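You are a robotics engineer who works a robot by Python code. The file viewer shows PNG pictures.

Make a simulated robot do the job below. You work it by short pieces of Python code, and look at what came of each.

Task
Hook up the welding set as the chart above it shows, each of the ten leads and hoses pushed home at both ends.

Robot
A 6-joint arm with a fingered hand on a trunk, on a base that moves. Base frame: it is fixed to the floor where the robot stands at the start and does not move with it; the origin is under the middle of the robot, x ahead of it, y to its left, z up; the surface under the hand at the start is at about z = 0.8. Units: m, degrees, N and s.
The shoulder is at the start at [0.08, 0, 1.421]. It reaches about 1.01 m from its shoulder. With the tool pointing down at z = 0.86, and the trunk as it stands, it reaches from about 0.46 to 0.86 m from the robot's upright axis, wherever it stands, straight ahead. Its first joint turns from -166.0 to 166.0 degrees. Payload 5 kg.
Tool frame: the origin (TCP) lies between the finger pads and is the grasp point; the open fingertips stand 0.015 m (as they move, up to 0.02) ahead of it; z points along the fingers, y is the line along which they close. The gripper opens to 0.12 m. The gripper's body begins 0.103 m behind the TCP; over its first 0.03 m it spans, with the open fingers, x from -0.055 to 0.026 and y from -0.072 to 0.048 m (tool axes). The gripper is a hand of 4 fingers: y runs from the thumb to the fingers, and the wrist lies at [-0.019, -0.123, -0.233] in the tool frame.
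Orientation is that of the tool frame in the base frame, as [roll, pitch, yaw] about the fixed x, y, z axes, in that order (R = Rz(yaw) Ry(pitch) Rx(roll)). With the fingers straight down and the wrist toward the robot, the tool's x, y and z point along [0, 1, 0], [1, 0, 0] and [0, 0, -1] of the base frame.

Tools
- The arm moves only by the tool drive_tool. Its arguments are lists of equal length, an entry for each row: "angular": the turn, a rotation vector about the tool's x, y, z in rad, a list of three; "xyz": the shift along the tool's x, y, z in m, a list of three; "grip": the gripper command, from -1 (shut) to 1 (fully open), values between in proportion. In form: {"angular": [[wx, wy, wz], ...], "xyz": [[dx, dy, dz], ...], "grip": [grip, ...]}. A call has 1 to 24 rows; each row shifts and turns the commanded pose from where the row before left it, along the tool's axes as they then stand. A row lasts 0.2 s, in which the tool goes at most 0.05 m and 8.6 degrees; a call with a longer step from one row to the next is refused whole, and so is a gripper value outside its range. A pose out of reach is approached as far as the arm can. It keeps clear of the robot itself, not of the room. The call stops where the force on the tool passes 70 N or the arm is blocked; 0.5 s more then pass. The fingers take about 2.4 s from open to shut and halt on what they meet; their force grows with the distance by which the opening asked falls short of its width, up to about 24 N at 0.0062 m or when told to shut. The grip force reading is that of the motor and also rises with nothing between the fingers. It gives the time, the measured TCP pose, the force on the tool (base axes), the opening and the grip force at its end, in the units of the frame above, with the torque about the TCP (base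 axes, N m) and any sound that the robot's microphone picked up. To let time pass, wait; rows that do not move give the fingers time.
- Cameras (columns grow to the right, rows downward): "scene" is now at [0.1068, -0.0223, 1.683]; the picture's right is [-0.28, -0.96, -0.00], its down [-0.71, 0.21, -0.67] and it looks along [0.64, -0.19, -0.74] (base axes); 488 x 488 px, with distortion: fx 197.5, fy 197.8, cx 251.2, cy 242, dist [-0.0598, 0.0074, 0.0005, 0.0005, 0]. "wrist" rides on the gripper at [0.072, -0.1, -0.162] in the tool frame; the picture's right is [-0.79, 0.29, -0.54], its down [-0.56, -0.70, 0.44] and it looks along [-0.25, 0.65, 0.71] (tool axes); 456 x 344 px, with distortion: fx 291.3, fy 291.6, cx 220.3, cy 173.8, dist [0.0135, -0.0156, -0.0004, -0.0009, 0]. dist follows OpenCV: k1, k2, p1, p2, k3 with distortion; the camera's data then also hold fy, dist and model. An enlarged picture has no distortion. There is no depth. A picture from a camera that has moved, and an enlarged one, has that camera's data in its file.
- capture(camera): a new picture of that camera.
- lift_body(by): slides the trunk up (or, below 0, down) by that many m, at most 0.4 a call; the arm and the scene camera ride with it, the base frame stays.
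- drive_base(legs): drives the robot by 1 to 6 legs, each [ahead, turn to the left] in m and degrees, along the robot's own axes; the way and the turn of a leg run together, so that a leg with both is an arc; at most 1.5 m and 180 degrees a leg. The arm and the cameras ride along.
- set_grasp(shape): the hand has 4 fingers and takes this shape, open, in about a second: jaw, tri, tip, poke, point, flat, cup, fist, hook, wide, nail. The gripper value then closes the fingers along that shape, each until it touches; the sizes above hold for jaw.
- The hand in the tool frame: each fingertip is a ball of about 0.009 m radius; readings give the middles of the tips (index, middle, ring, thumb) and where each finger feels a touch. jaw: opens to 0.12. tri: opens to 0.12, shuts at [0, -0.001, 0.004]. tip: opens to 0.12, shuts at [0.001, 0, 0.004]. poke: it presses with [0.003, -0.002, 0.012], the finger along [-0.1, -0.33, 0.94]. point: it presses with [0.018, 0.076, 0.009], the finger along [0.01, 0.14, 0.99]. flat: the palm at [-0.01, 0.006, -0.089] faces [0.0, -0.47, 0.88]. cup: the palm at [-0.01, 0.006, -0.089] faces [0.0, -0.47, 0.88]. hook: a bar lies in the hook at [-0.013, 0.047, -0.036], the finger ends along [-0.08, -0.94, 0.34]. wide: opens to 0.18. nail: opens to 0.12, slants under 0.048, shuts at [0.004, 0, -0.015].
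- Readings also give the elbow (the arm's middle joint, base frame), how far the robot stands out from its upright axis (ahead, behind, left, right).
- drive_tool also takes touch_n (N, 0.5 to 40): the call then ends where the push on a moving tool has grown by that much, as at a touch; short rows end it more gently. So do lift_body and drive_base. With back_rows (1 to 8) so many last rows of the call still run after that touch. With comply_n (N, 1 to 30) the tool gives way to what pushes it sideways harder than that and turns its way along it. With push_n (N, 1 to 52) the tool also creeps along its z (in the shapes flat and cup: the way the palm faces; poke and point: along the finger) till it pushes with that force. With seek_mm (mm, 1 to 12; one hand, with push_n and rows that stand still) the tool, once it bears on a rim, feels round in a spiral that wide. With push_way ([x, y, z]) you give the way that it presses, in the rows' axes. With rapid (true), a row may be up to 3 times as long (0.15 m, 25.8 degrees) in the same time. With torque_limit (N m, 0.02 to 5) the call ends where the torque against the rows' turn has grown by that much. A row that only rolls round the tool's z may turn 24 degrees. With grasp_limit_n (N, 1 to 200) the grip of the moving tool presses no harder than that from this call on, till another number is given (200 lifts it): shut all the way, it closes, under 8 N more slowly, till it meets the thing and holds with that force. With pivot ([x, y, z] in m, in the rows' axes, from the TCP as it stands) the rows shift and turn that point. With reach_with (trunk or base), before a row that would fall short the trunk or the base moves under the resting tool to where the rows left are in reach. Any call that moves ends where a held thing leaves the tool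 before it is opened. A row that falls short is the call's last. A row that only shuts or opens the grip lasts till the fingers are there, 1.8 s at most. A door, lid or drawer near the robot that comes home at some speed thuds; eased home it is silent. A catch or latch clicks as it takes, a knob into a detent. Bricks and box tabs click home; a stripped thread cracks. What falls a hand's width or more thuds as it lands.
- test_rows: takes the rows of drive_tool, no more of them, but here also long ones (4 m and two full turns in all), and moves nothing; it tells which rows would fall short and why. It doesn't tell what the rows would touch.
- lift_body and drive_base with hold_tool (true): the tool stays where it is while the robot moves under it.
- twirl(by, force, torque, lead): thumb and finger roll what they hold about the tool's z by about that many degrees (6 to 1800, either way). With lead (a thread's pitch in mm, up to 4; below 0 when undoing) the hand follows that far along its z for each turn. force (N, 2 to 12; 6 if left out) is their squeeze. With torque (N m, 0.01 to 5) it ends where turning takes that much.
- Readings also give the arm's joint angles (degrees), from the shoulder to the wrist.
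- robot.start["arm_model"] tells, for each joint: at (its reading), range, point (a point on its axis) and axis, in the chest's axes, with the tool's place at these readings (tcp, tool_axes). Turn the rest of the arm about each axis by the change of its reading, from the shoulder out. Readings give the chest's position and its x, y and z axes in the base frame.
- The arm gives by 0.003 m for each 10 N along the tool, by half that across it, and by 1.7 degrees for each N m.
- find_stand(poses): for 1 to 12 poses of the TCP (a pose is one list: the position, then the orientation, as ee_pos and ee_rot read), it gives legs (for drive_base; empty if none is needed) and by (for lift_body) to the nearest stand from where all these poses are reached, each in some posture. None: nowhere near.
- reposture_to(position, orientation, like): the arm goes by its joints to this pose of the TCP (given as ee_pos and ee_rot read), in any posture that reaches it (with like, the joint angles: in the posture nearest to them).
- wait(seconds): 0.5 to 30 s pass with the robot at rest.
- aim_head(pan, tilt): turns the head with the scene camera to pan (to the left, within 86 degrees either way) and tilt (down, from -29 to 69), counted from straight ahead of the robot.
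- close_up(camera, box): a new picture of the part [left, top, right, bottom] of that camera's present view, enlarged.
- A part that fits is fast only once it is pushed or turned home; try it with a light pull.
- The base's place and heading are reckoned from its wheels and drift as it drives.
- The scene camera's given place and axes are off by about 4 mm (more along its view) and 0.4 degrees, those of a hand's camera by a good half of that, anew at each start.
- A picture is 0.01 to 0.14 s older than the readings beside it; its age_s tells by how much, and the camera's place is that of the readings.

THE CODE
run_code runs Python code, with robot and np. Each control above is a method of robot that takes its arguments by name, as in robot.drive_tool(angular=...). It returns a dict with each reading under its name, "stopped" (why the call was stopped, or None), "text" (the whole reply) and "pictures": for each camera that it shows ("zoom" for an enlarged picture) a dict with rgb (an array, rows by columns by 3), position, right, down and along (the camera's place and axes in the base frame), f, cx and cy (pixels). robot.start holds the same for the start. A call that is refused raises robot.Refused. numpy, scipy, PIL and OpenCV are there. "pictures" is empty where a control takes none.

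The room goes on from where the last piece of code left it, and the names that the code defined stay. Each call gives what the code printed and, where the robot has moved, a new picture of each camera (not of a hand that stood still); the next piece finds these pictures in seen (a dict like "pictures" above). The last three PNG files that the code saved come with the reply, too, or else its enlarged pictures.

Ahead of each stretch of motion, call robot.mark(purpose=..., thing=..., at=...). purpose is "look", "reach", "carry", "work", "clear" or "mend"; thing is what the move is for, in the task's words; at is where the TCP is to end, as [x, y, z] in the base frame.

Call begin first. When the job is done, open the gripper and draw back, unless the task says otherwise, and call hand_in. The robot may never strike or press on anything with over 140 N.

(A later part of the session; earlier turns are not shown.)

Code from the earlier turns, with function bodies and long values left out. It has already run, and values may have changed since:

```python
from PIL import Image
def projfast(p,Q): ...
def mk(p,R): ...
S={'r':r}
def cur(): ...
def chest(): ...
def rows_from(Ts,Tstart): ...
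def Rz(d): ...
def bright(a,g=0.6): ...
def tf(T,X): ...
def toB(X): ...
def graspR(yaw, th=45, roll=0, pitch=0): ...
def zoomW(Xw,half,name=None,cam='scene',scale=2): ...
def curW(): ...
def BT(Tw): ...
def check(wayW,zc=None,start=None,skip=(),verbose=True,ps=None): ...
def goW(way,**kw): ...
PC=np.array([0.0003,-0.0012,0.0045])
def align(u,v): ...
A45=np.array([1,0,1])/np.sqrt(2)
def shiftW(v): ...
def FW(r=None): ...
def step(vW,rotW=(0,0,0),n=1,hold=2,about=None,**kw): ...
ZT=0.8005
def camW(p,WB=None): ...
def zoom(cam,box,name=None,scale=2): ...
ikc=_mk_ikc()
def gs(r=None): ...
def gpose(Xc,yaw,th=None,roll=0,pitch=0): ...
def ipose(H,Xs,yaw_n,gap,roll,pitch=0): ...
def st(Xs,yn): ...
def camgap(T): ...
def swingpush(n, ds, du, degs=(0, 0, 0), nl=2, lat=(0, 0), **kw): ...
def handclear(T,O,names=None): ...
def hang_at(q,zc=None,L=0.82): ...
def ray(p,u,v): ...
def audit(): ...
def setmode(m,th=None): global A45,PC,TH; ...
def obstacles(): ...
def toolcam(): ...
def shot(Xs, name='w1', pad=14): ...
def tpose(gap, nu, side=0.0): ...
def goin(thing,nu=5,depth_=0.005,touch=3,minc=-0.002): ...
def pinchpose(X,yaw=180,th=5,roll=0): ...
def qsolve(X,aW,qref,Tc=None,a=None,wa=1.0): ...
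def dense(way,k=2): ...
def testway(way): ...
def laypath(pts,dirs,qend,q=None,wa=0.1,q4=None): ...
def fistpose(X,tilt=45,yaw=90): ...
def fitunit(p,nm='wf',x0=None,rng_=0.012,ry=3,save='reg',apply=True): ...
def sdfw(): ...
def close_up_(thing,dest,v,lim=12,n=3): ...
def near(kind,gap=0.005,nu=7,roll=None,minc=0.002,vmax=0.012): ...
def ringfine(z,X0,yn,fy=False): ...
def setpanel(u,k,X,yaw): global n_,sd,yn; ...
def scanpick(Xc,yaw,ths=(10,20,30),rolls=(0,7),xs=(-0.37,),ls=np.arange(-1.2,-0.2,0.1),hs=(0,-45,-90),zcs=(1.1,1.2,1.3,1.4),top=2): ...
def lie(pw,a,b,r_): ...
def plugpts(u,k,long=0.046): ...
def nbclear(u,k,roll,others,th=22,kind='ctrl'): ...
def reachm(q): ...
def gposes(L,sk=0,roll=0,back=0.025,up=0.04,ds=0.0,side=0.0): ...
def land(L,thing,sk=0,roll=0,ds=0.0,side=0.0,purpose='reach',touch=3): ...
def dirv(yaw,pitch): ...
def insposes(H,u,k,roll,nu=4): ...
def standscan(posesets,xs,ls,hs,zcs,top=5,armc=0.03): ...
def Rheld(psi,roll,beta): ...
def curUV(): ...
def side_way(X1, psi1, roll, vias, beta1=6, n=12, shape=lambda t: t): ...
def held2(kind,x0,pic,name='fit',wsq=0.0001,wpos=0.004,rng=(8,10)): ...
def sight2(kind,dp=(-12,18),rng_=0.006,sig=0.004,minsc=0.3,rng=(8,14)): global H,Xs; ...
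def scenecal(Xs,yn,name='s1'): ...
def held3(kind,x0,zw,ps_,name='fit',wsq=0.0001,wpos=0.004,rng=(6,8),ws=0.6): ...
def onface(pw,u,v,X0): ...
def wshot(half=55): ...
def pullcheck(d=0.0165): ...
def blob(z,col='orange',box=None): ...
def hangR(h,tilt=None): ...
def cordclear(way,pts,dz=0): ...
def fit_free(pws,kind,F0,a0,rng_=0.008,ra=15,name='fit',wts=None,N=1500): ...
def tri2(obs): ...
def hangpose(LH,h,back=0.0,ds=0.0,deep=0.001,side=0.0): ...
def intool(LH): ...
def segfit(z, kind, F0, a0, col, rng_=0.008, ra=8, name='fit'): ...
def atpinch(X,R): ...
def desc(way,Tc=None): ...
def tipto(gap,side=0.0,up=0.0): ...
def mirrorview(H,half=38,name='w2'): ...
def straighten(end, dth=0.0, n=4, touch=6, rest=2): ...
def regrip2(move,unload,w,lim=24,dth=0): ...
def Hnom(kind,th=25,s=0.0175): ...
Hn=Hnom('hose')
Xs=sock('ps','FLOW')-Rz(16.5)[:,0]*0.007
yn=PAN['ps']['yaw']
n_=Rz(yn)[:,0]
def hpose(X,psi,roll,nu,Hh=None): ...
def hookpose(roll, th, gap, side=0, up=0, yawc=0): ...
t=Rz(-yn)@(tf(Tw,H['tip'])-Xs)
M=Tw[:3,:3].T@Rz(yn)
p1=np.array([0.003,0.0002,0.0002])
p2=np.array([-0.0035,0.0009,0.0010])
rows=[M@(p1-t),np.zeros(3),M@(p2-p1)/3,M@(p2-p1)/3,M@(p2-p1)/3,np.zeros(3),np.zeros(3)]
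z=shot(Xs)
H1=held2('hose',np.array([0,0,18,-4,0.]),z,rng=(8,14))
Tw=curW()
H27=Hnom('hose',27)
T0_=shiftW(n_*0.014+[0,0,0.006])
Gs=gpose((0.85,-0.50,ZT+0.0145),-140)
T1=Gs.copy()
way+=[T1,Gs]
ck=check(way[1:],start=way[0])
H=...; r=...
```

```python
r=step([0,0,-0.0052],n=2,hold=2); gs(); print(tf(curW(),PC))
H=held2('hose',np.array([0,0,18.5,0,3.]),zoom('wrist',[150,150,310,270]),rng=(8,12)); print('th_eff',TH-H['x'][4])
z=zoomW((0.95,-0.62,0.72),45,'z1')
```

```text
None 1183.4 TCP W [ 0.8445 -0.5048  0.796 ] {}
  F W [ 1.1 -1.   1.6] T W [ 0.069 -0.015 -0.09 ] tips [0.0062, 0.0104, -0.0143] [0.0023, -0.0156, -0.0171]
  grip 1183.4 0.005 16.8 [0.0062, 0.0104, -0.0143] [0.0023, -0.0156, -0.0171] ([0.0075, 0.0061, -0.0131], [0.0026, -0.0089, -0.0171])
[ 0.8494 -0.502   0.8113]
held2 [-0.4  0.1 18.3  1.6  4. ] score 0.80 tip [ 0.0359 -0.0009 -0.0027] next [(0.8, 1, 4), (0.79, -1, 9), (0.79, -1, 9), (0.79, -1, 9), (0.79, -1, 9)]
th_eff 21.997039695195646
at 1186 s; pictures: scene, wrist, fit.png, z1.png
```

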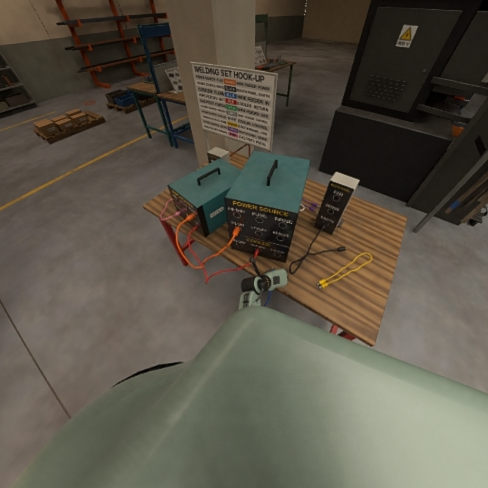

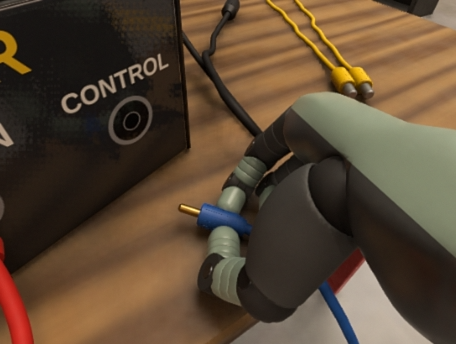

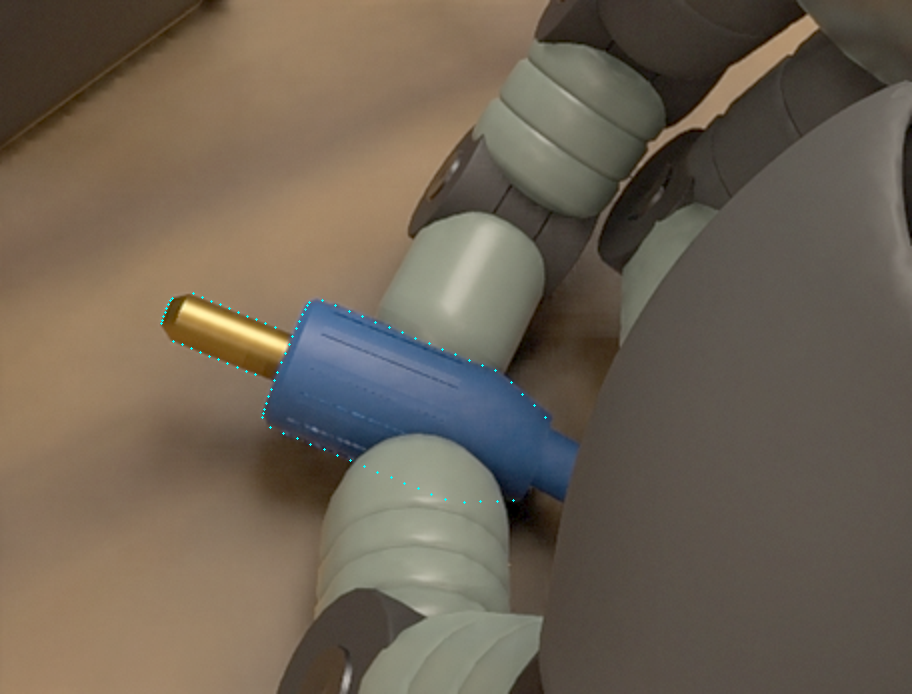

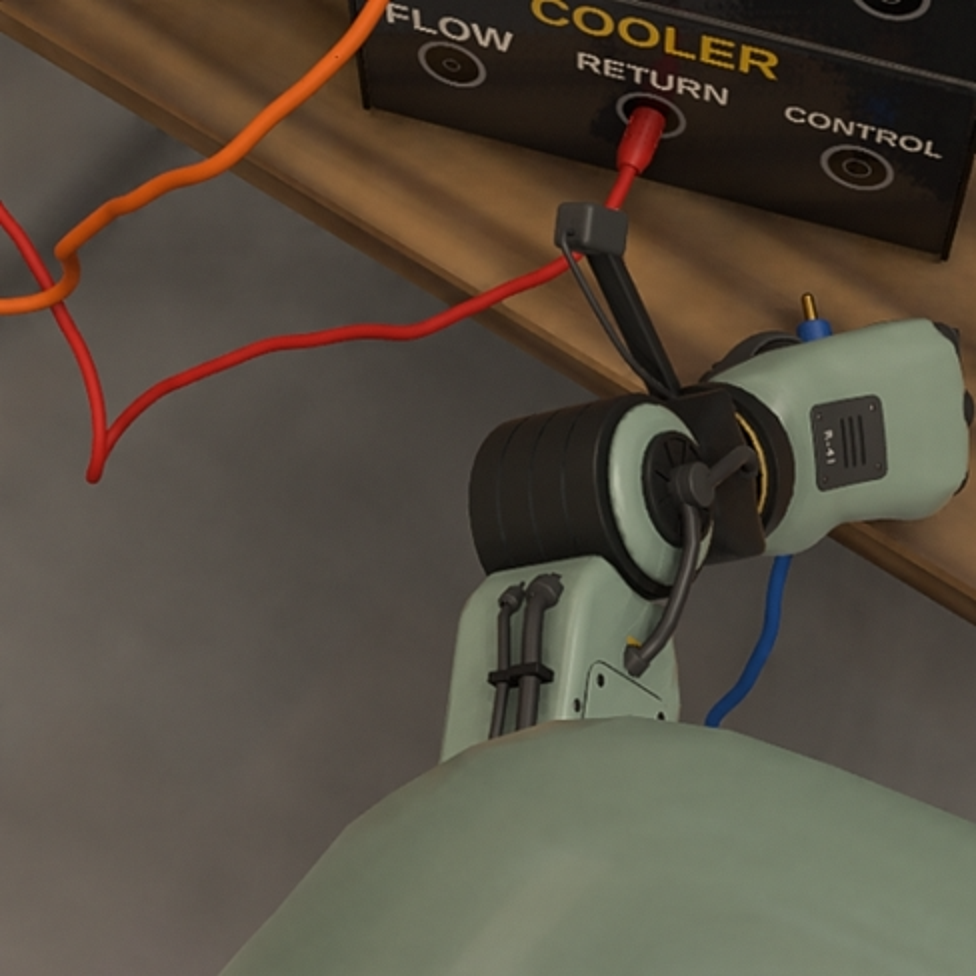

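```python
Hs=dict(H); a=np.array([np.cos(np.radians(21)),np.tan(np.radians(-11)),np.sin(np.radians(21))]); a/=np.linalg.norm(a); Hs['a']=a; Hs['tip']=H['mid']+a*0.0335
def bpose(X,psi,roll,beta,Hh): return atpinch(X,graspR(psi,TH,roll,beta)@align(Hh['a'],A45))
Rg=graspR(yn+180,TH,74,3)@align(Hs['a'],A45); Tg=mk(Xs+n_*0.012-Rg@Hs['tip'],Rg)
way=[bpose(X,p,ro,b,H) for X,p,ro,b in [((0.851,-0.502,0.826),-141,18,16),((0.854,-0.504,0.847),-142,42,24),((0.862,-0.51,0.868),-144,66,24),((0.878,-0.53,0.89),-148,82,14),((0.90,-0.58,0.916),-152,86,4),((0.903,-0.64,0.916),-157,84,-2),((0.899,-0.69,0.894),-161,79,-6),((0.891,-0.707,0.869),-163,75,-8)]]+[Tg]
ck=check(way); print(camgap(Tg)); print([handclear(T,obstacles()) for T in way]); print(testway(dense(way,2))); Ci=np.linalg.inv(S['WB']@chest()); print([ikc(Ci@T).round(0).tolist() for T in way])
```

```text
joint margin 23 [ 97.  12.  86.  52. -92.  89.] clear -0.001 ('table', 'idxPIP') max step 8 end q [ 76.  18.  77.  30. -78. 120.]
(np.float64(0.023456069315032954), np.float64(1.0002303707488989))
[{'table': 0.004}, {'table': 0.007}, {'table': 0.016}, {'table': 0.025}, {}, {}, {'ps': 0.027, 'plug ps RETURN': 0.024}, {'table': 0.011, 'ps': 0.014, 'plug ps RETURN': 0.017}, {'table': -0.001, 'ps': 0.006, 'plug ps RETURN': 0.011}]
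every row is in reach
True
[[84.0, 0.0, 95.0, -7.0, -56.0, 81.0], [98.0, 3.0, 92.0, 29.0, -62.0, 62.0], [104.0, 10.0, 80.0, 49.0, -78.0, 57.0], [104.0, 14.0, 77.0, 54.0, -90.0, 70.0], [97.0, 12.0, 86.0, 52.0, -92.0, 90.0], [88.0, 12.0, 89.0, 46.0, -88.0, 104.0], [80.0, 14.0, 85.0, 38.0, -83.0, 114.0], [77.0, 17.0, 80.0, 33.0, -80.0, 117.0], [76.0, 18.0, 77.0, 30.0, -78.0, 120.0]]
at 1189 s; pictures: scene, wrist
```

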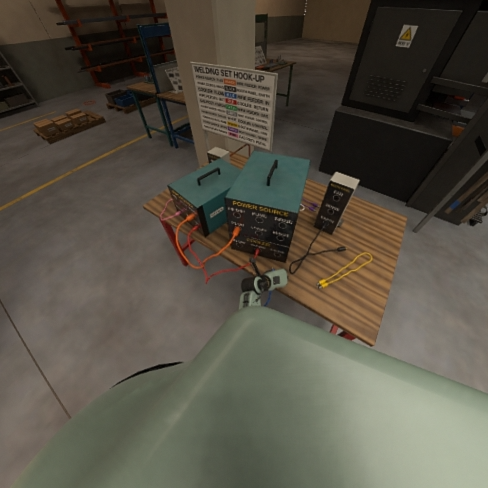

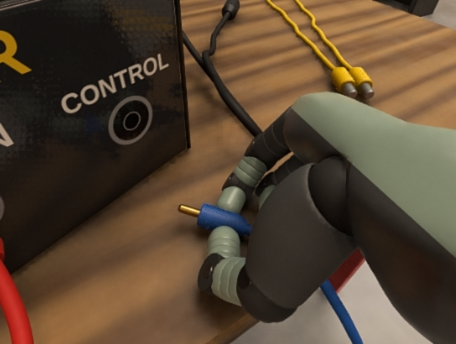

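```python
Rg=graspR(yn+180,28,67,-3); Tg=mk(Xs+n_*0.013+[0,0,0.002]-Rg@Hs['tip'],Rg); print(camgap(Tg),handclear(Tg,obstacles()),np.degrees(np.arcsin((Rz(-yn)@Rg@Hs['a'])[1:])))
way=[bpose(X,p,ro,b,H) for X,p,ro,b in [((0.851,-0.502,0.826),-141,18,16),((0.854,-0.504,0.847),-142,42,24),((0.862,-0.51,0.868),-144,66,24),((0.878,-0.53,0.89),-148,80,15),((0.90,-0.58,0.916),-152,82,6),((0.903,-0.64,0.916),-158,80,2),((0.899,-0.69,0.894),-164,74,0),((0.891,-0.71,0.867),-168,69,0)]]+[Tg]
ck=check(way); print([round(camgap(T)[0],3) for T in way[4:]])
if ck[0]>5 and ck[1]>-0.005 and camgap(Tg)[0]>0.04 and testway(dense(way,2)):
    robot.mark(purpose='carry',thing='blue hose',at=toB(ipose(Hn,Xs,yn,-0.015,57)[:3,3]).tolist())
    r=goW(way,vmax=0.02,wmax=8,quiet=True); print(r['stopped'],r['time_s']); gs(); FW(); print(r['touch'])
    H['x'][3]=-8; t=sight2('hose',rng_=0.004,sig=0.003,rng=(10,20))
```

```text
(np.float64(0.04800817418989514), np.float64(1.014702720799915)) {'table': 0.001, 'plug ps RETURN': 0.014} [2.0382 9.8511]
joint margin 25 [ 96.  10.  89.  48. -90.  90.] clear 0.001 ('table', 'idxPIP') max step 8 end q [ 72.  15.  82.  21. -72. 124.]
[np.float64(0.08), np.float64(0.074), np.float64(0.066), np.float64(0.061), np.float64(0.048)]
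every row is in reach
None 1194.8
  grip 1194.8 0.0051 8.6 [0.0062, 0.0104, -0.0143] [0.0002, -0.0153, -0.0169] ([0.0063, 0.0062, -0.0149], [0.0018, -0.009, -0.0165])
  F W [-0.8  0.5  0.3] T W [0.016 0.105 0.02 ] tips [0.0062, 0.0104, -0.0143] [0.0002, -0.0153, -0.0169]
[[0.0063, 0.0062, -0.0149], None, None, [0.0018, -0.009, -0.0165]]
ring [ 0.8347 -0.7218  0.8581] shift (out,side,up) mm [-0.1  1.3  0.4] score 0.96
ringfine [ 0.8347 -0.7221  0.8577] shift (out,side,up) [-0.1 -0.3 -0.3] yaw 16.8 n 120 rms 0.15
held2 [  0.5  -0.4  18.5 -18.3   8.5] score 0.84 tip [ 0.0343 -0.0114 -0.0057] next [(0.84, -18, 9), (0.84, -18, 9), (0.79, -9, -7), (0.79, -9, -7), (0.79, -9, -7)]
  th_eff 17
tip gap/side/up mm [16.  -1.4  8.7] axis side/up deg [ 2.  18.1]
at 1195 s; pictures: scene, wrist, fit.png
```

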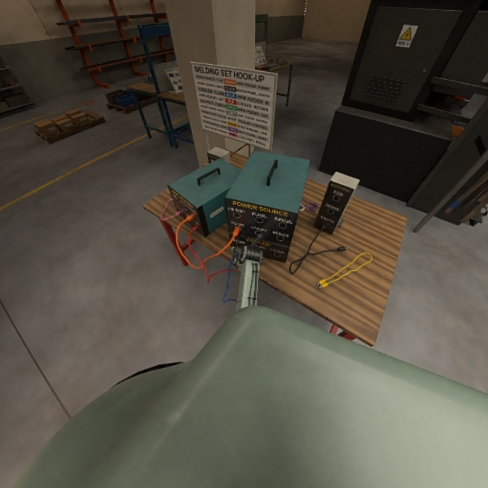

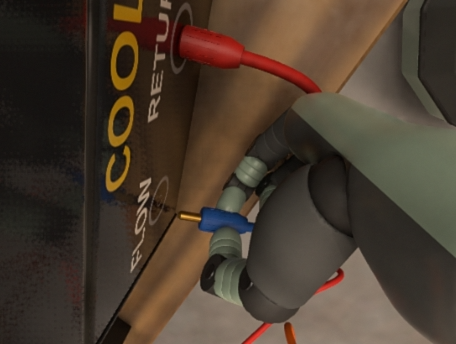

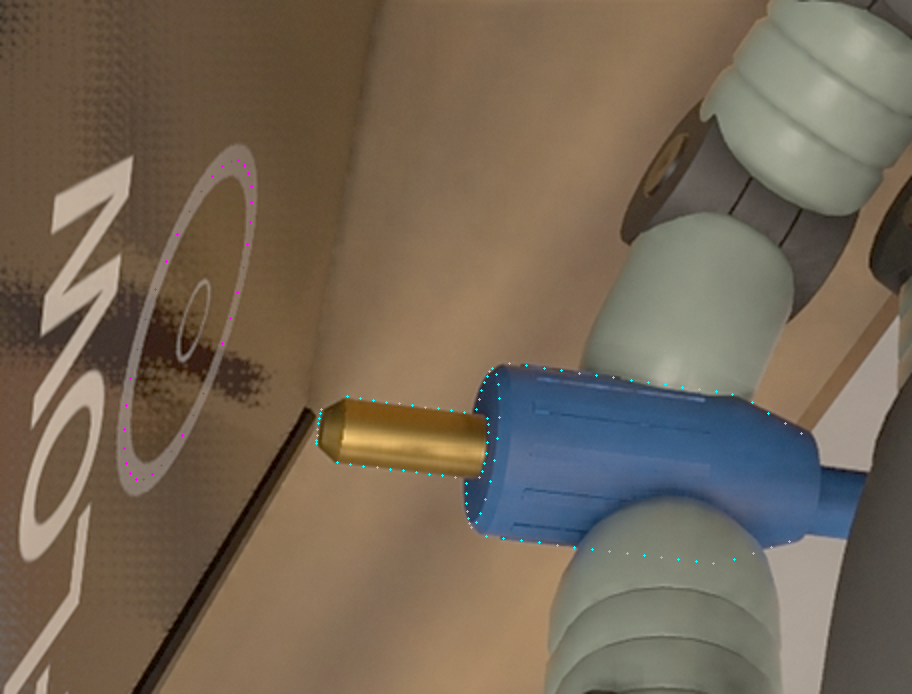

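```python
T=tipto(0.0035,0.0,0.0); print(handclear(T,obstacles()),camgap(T))
ang,xyz=rows_from([BT(T)],cur()); v=np.array(xyz[0])
r=robot.drive_tool(angular=[[0,0,0]]*4,xyz=[(v/2).tolist()]*2+[[0,0,0]]*2,grip=[-1]*4,touch_n=3); S['r']=r; print(r['stopped'],r['touch']); gs(); FW()
t=sight2('hose',rng_=0.003,sig=0.003,rng=(4,6))
z=zoomW(Xs+n_*0.01,10,'z1'); pw=camW(z); print('tip px',projfast(pw,tf(curW(),H['tip']))*2,'hole px',projfast(pw,Xs)*2)
```

```text
{'table': -0.005, 'ps': 0.019, 'plug ps RETURN': 0.004} (np.float64(0.03657684808405639), np.float64(1.008346649609424))
None [[0.0052, 0.0073, -0.0141], None, None, [0.003, -0.0103, -0.0154]]
  grip 1198.5 0.005 7.5 [0.0061, 0.0112, -0.0144] [0.0014, -0.0166, -0.016] ([0.0052, 0.0073, -0.0141], [0.003, -0.0103, -0.0154])
  F W [ 1.2 -0.5 -0.6] T W [ 0.045  0.041 -0.08 ] tips [0.0061, 0.0112, -0.0144] [0.0014, -0.0166, -0.016]
ring [ 0.835  -0.7211  0.8582] shift (out,side,up) mm [0.6 0.9 0.5] score 0.87
ringfine [ 0.8349 -0.722   0.857 ] shift (out,side,up) [-0.3 -0.9 -1.3] yaw 16.7 n 115 rms 0.32
held2 [ -0.3  -0.5  18.6 -15.3  15.9] score 0.75 tip [ 0.0359 -0.0106 -0.0086] next [(0.75, -15, 16), (0.75, -15, 16), (0.75, -15, 16), (0.75, -15, 16), (0.75, -15, 16)]
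  th_eff 10
tip gap/side/up mm [ 2.7  3.2 -0.9] axis side/up deg [ 9.8 18.1]
tip px [[511.4711 457.9138]] hole px [[500.268  440.1311]]
at 1201 s; pictures: scene, wrist, fit.png, z1.png
```

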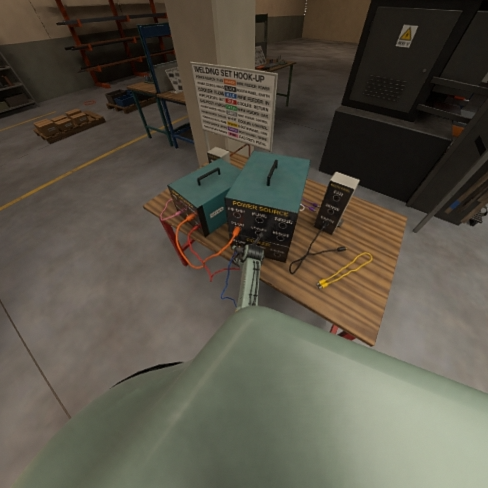

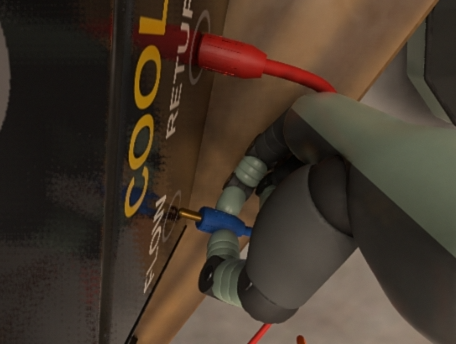

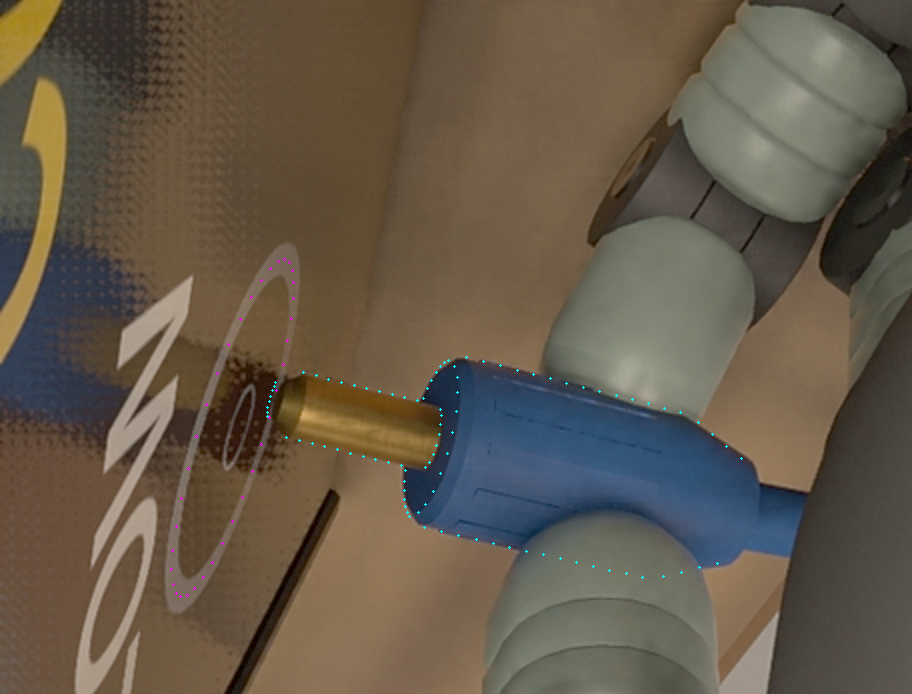

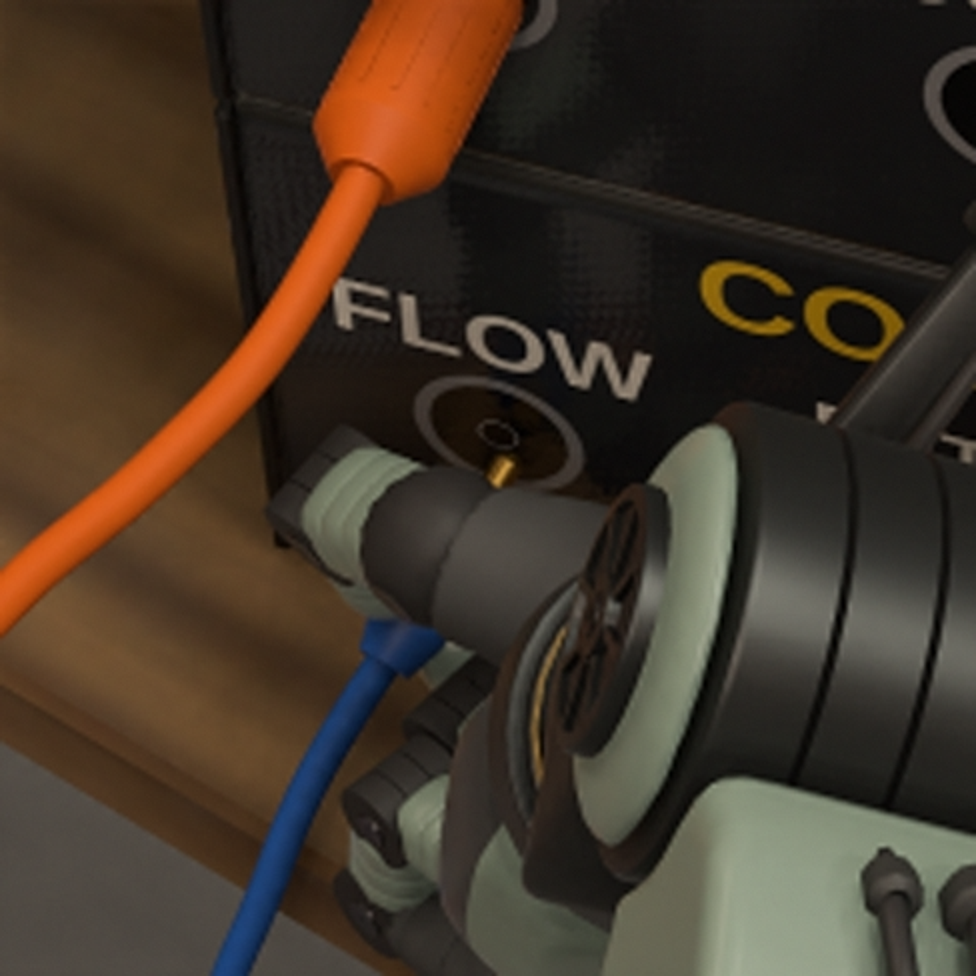

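```python
Tw=curW(); t=np.array([0.0032,0.0031,-0.0017]); M=Tw[:3,:3].T@Rz(yn)
p1=np.array([0.0022,0.0,0.0002]); p2=np.array([-0.007,0.0006,0.0014])
rows=[M@(p1-t),np.zeros(3),M@(p2-p1)/3,M@(p2-p1)/3,M@(p2-p1)/3,np.zeros(3),np.zeros(3)]
r=robot.drive_tool(angular=[[0,0,0]]*7,xyz=[v.tolist() for v in rows],grip=[-1]*7,touch_n=4); S['r']=r; print(r['stopped']); st(Xs,yn); gs()
z=shot(Xs); Image.fromarray(bright(z['rgb'],0.6)).resize((912,688),Image.BICUBIC).save('w2.png')
```

```text
stopped in row 6: the force on the tool changed by as much as was asked; the commanded pose now lies on the row's line, as far along as the tool got
  F(out,side,up) [ 0.6 -2.2 -0.7] M [ 0.04   0.035 -0.103] pinch [28.7 -5.9 -9.5] camgap 0.029 heard None
  grip 1205.4 0.0055 14.7 [0.0054, 0.011, -0.0144] [0.0001, -0.0166, -0.0162] ([0.0031, 0.0064, -0.0141], [0.002, -0.0098, -0.0151])
at 1206 s; pictures: scene, wrist, w2.png
```

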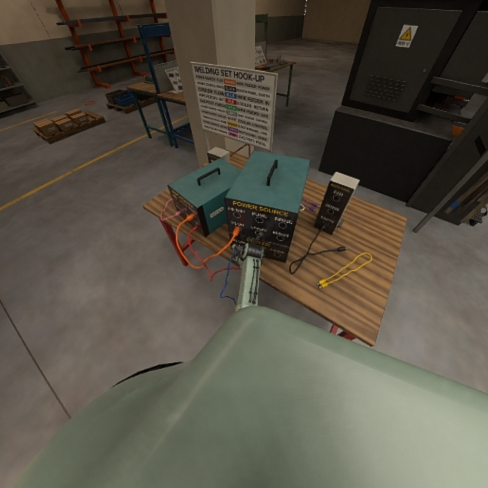

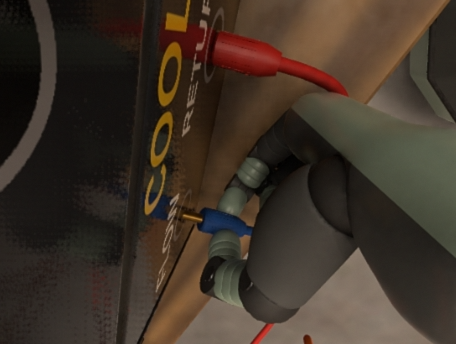

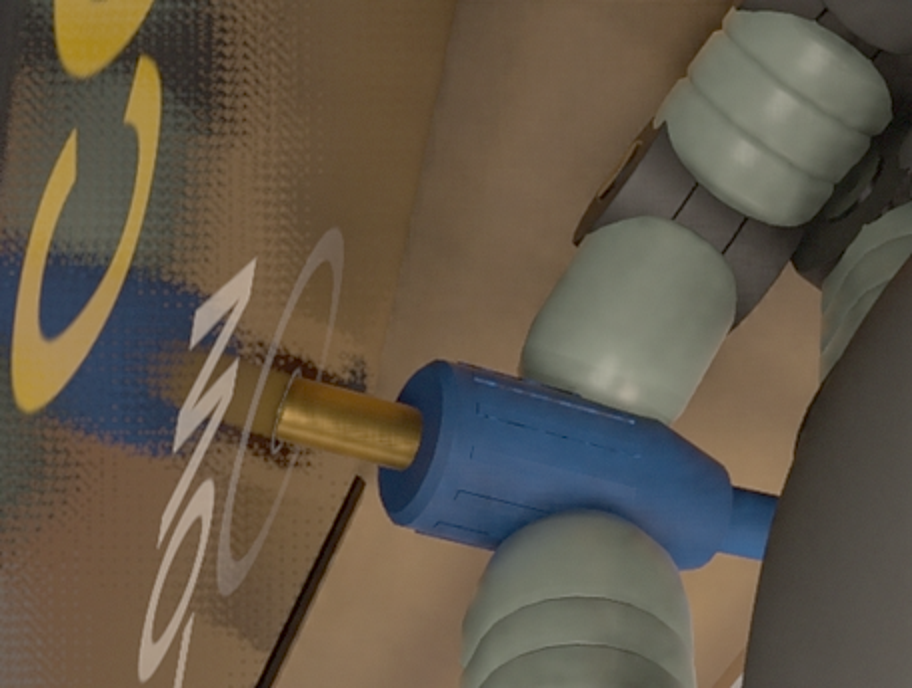

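```python
robot.mark(purpose='work',thing='blue hose plug',at=toB(ipose(Hn,Xs,yn,-0.015,55)[:3,3]).tolist())
Tw=curW(); R=Tw[:3,:3]; ax=R.T@(-n_); v=R.T@Rz(yn)@np.array([0,5.0,9.0])/1000
r=robot.drive_tool(angular=[[0,0,0]]*7,xyz=[[0,0,0]]*2+[(v/4).tolist()]*4+[[0,0,0]],grip=[-1]*7,push_n=5,push_way=ax.tolist()); S['r']=r; print(r['stopped']); st(Xs,yn); gs()
z=shot(Xs); Image.fromarray(bright(z['rgb'],0.6)).resize((912,688),Image.BICUBIC).save('w2.png')
```

```text
None
  F(out,side,up) [ 6.7 -2.1 -7.8] M [ 0.021  0.03  -0.054] pinch [28.5 -2.  -5.5] camgap 0.028 heard None
  grip 1207.2 0.005 16.5 [0.0055, 0.012, -0.0121] [0.0005, -0.0161, -0.0159] ([0.0056, 0.007, -0.0145], [0.0013, -0.0092, -0.015])
at 1207 s; pictures: scene, wrist, w2.png
```

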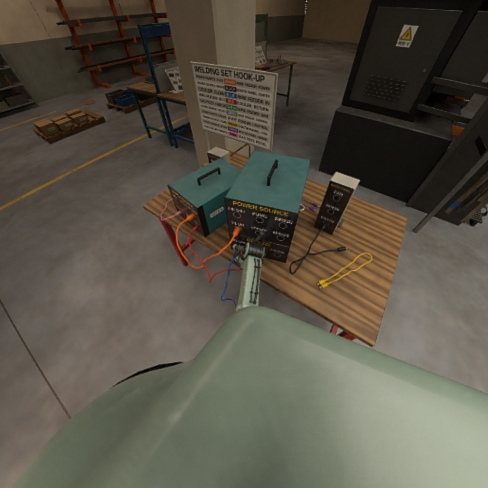

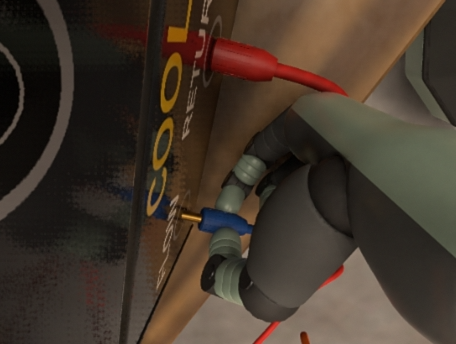

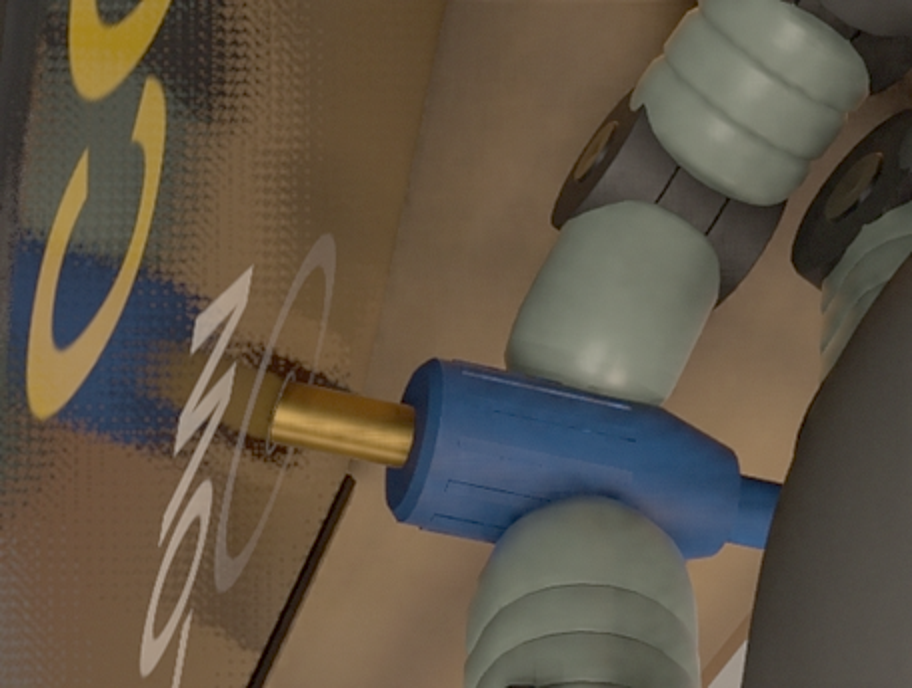

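```python
Tw=curW(); R=Tw[:3,:3]; ax=R.T@(-n_); v=R.T@Rz(yn)@np.array([0,2.0,7.0])/1000
r=robot.drive_tool(angular=[[0,0,0]]*7,xyz=[[0,0,0]]*1+[(v/4).tolist()]*4+[[0,0,0]]*2,grip=[-1]*7,push_n=6,push_way=ax.tolist(),grasp_limit_n=9); S['r']=r; print(r['stopped']); st(Xs,yn); gs()
z=shot(Xs); Image.fromarray(bright(z['rgb'],0.6)).resize((912,688),Image.BICUBIC).save('w2.png')
```

```text
None
  F(out,side,up) [ 4.2 -0.6 -5. ] M [0.025 0.04  0.008] pinch [25.5  1.   1.7] camgap 0.026 heard None
  grip 1210.5 0.0045 8.6 [0.0052, 0.0109, -0.0132] [0.0019, -0.0149, -0.0174] ([0.0059, 0.0083, -0.012], [0.0025, -0.0073, -0.0156])
at 1211 s; pictures: scene, wrist, w2.png
```

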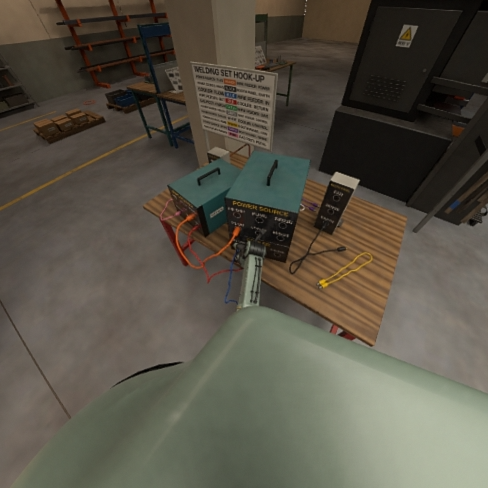

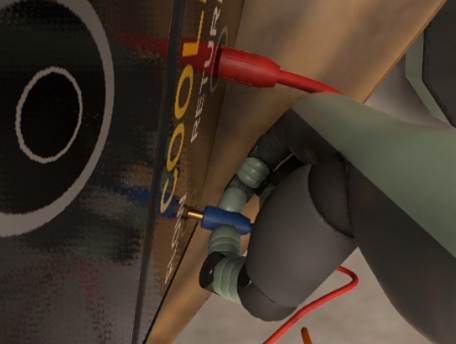

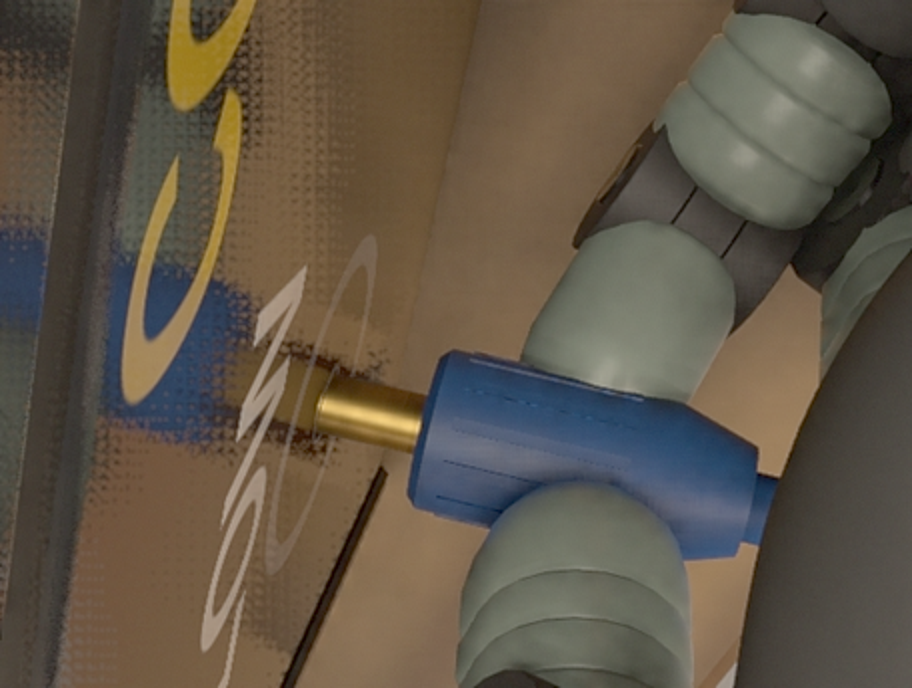

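```python
r=swingpush(8,0,0,(0,-3,-3,-3,0,0),lat=(0,0.5),grasp_limit_n=13); gs()
z=shot(Xs); Image.fromarray(bright(z['rgb'],0.6)).resize((912,688),Image.BICUBIC).save('w2.png')
```

```text
None 1214.0
  F(out,side,up) [ 4.9 -0.4 -5.4] M [ 0.022  0.08  -0.009] pinch [20.6 -0.5  2.7] camgap 0.022 heard None
  grip 1214.0 0.0041 12.4 [0.0052, 0.0109, -0.0132] [0.0026, -0.0144, -0.0178] ([0.0068, 0.0073, -0.0108], [0.0033, -0.0075, -0.015])
at 1214 s; pictures: scene, wrist, w2.png
```

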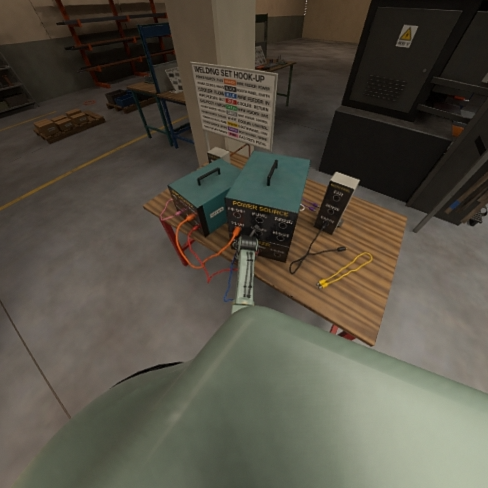

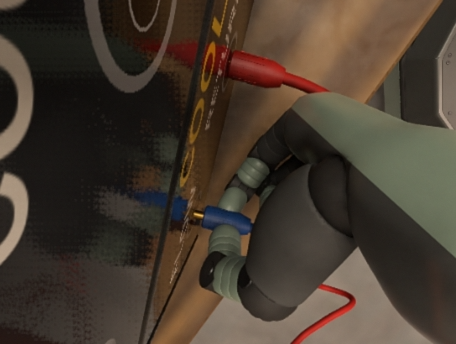

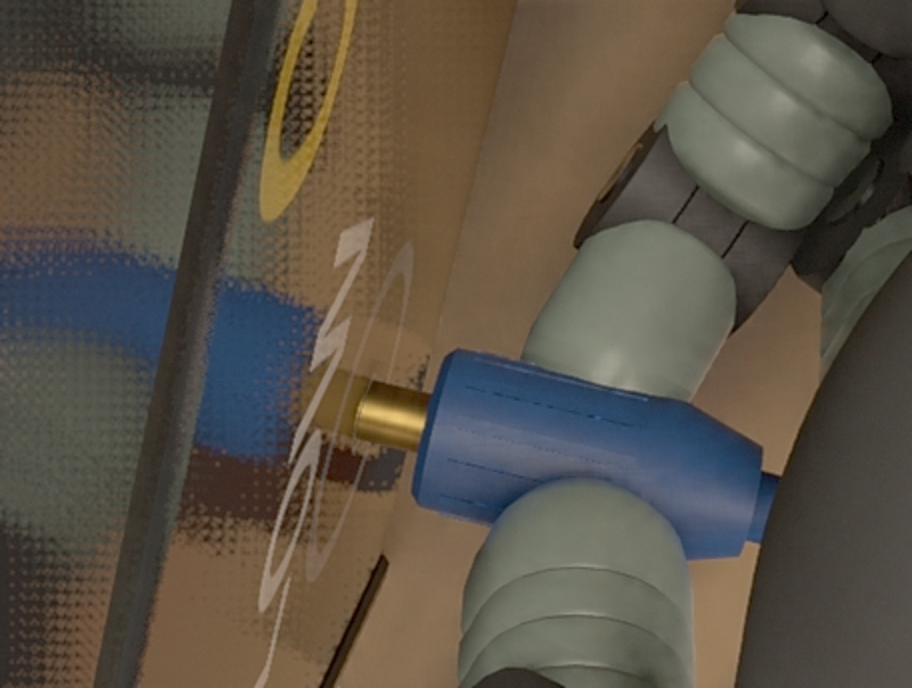

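```python
st(Xs,yn)
robot.mark(purpose='work',thing='blue hose plug',at=toB(ipose(Hn,Xs,yn,-0.015,55)[:3,3]).tolist())
r=regrip2((4.5,0.5,-4.0),0.0015,0.021,lim=24,dth=1)
z=shot(Xs); Image.fromarray(bright(z['rgb'],0.6)).resize((912,688),Image.BICUBIC).save('w2.png')
```

```text
  F(out,side,up) [ 4.9 -0.4 -5.4] M [ 0.015  0.084 -0.016] pinch [21.9  0.7  2.1] camgap 0.023 heard None
regrip None 1217.2
  F(out,side,up) [ 0.8  0.  -0. ] M [-0.003 -0.1   -0.06 ] pinch [23.4  0.5  1.5] camgap 0.030 heard None
  grip 1217.2 0.0093 24.2 [0.0082, 0.0116, -0.0147] [0.0043, -0.0166, -0.0176] ([0.0075, 0.0055, -0.013], [0.006, -0.0089, -0.0138])
at 1217 s; pictures: scene, wrist, w2.png
```

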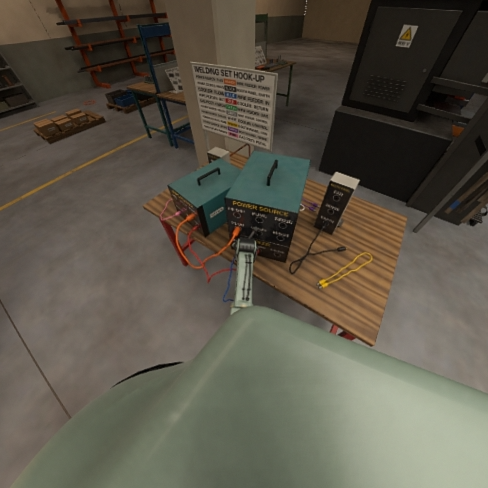

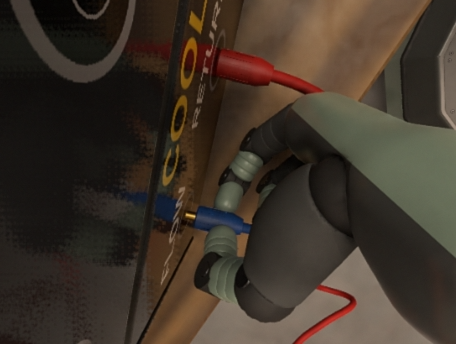

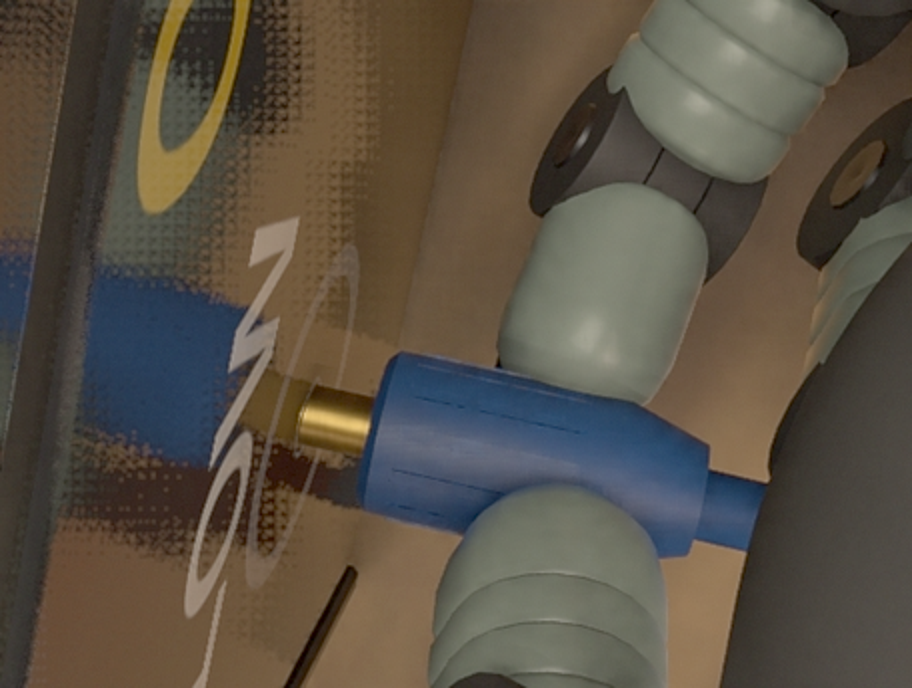

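```python
r=swingpush(23,0,0,(0,0,-4,-4,4,4,0),lat=(0,-0.5)); gs()
z=shot(Xs); Image.fromarray(bright(z['rgb'],0.6)).resize((912,688),Image.BICUBIC).save('w2.png')
```

```text
None 1218.9
  F(out,side,up) [20.4  0.2 -0.6] M [ 0.047 -0.091 -0.095] pinch [19.3  1.7  2.1] camgap 0.024 heard None
  grip 1218.9 0.01 24.5 [0.0082, 0.0116, -0.0147] [-0.0011, -0.0161, -0.0176] ([0.0081, 0.006, -0.0117], [0.0024, -0.0097, -0.0149])
at 1219 s; pictures: scene, wrist, w2.png
```

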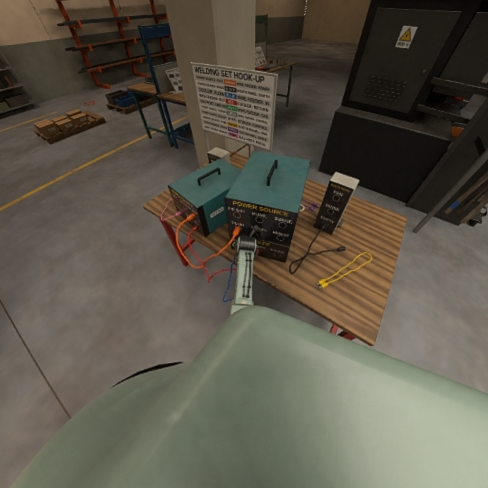

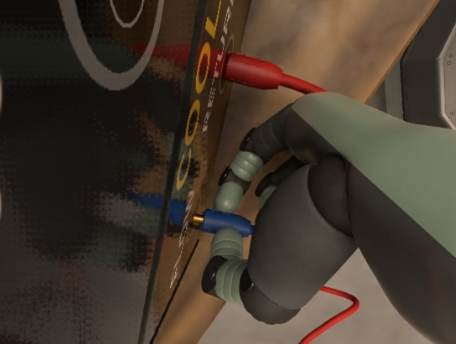

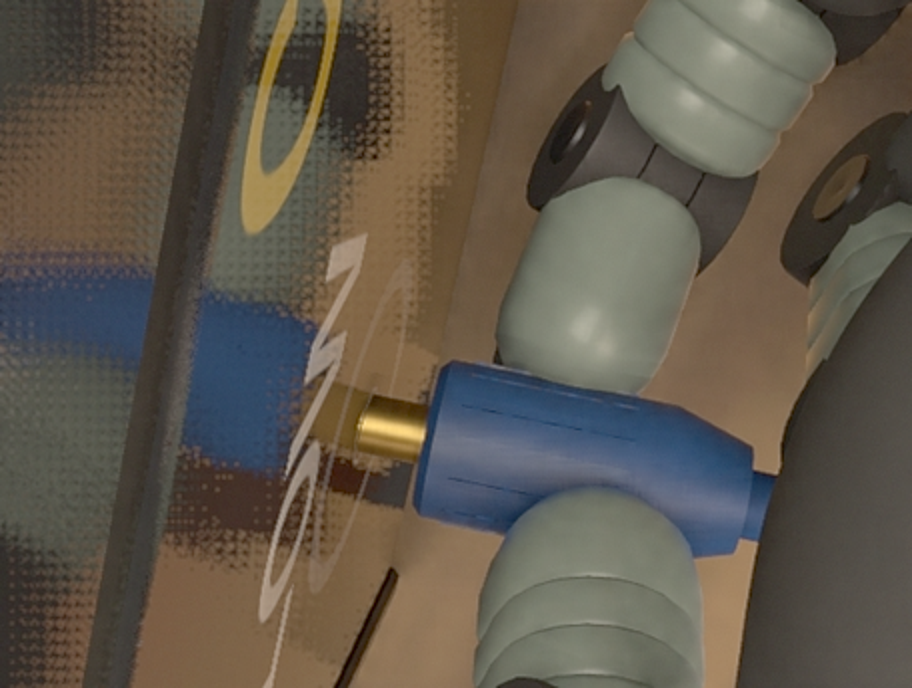

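```python
r=swingpush(24,-4,2,(0,0,-4,-4,4,4,0),lat=(0,1.5)); gs()
z=shot(Xs); Image.fromarray(bright(z['rgb'],0.6)).resize((912,688),Image.BICUBIC).save('w2.png')
```

```text
None 1220.8
  F(out,side,up) [11.1  0.9 -0.6] M [ 0.009  0.093 -0.038] pinch [12.4  0.8  2.1] camgap 0.015 heard snap
  grip 1220.8 0.0092 24.2 [0.0049, 0.0113, -0.0149] [-0.0015, -0.0156, -0.0181] ([0.0039, 0.0077, -0.0138], [0.0001, -0.0084, -0.0158])
at 1221 s; pictures: scene, wrist, w2.png
```

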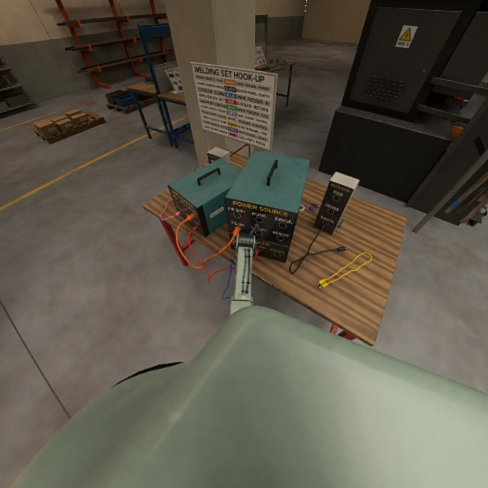

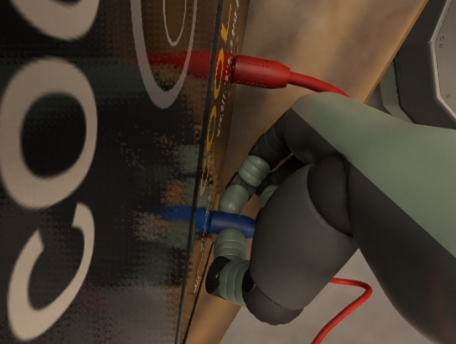

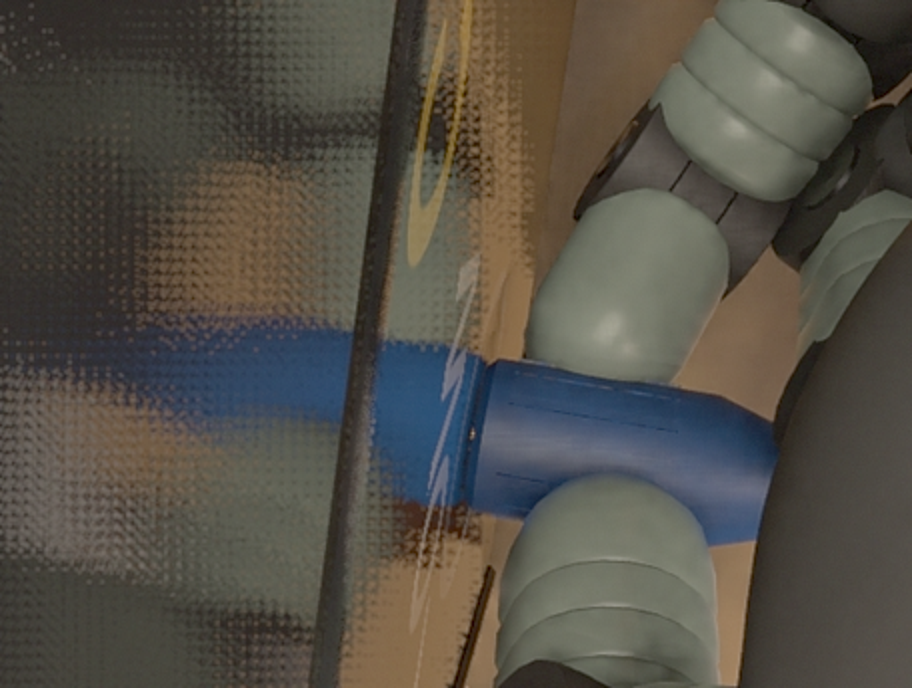

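```python
f,dp=pullcheck(0.0125); st(Xs,yn)
z=shot(Xs); Image.fromarray(bright(z['rgb'],0.6)).resize((912,688),Image.BICUBIC).save('w2.png')
```

```text
None 1223.8 TCP W [ 0.8489 -0.7297  0.852 ] {}
  F W [-9.7 -1.7 -1.6] T W [-0.031 -0.044  0.16 ] tips [0.0049, 0.0113, -0.0149] [-0.0002, -0.0158, -0.0181]
pull 9.8 N, pinch moved 3.5 mm None
  F(out,side,up) [-9.8  1.1 -1.6] M [-0.019  0.033  0.062] pinch [16.1 -0.   4.1] camgap 0.020 heard None
at 1224 s; pictures: scene, wrist, w2.png
```

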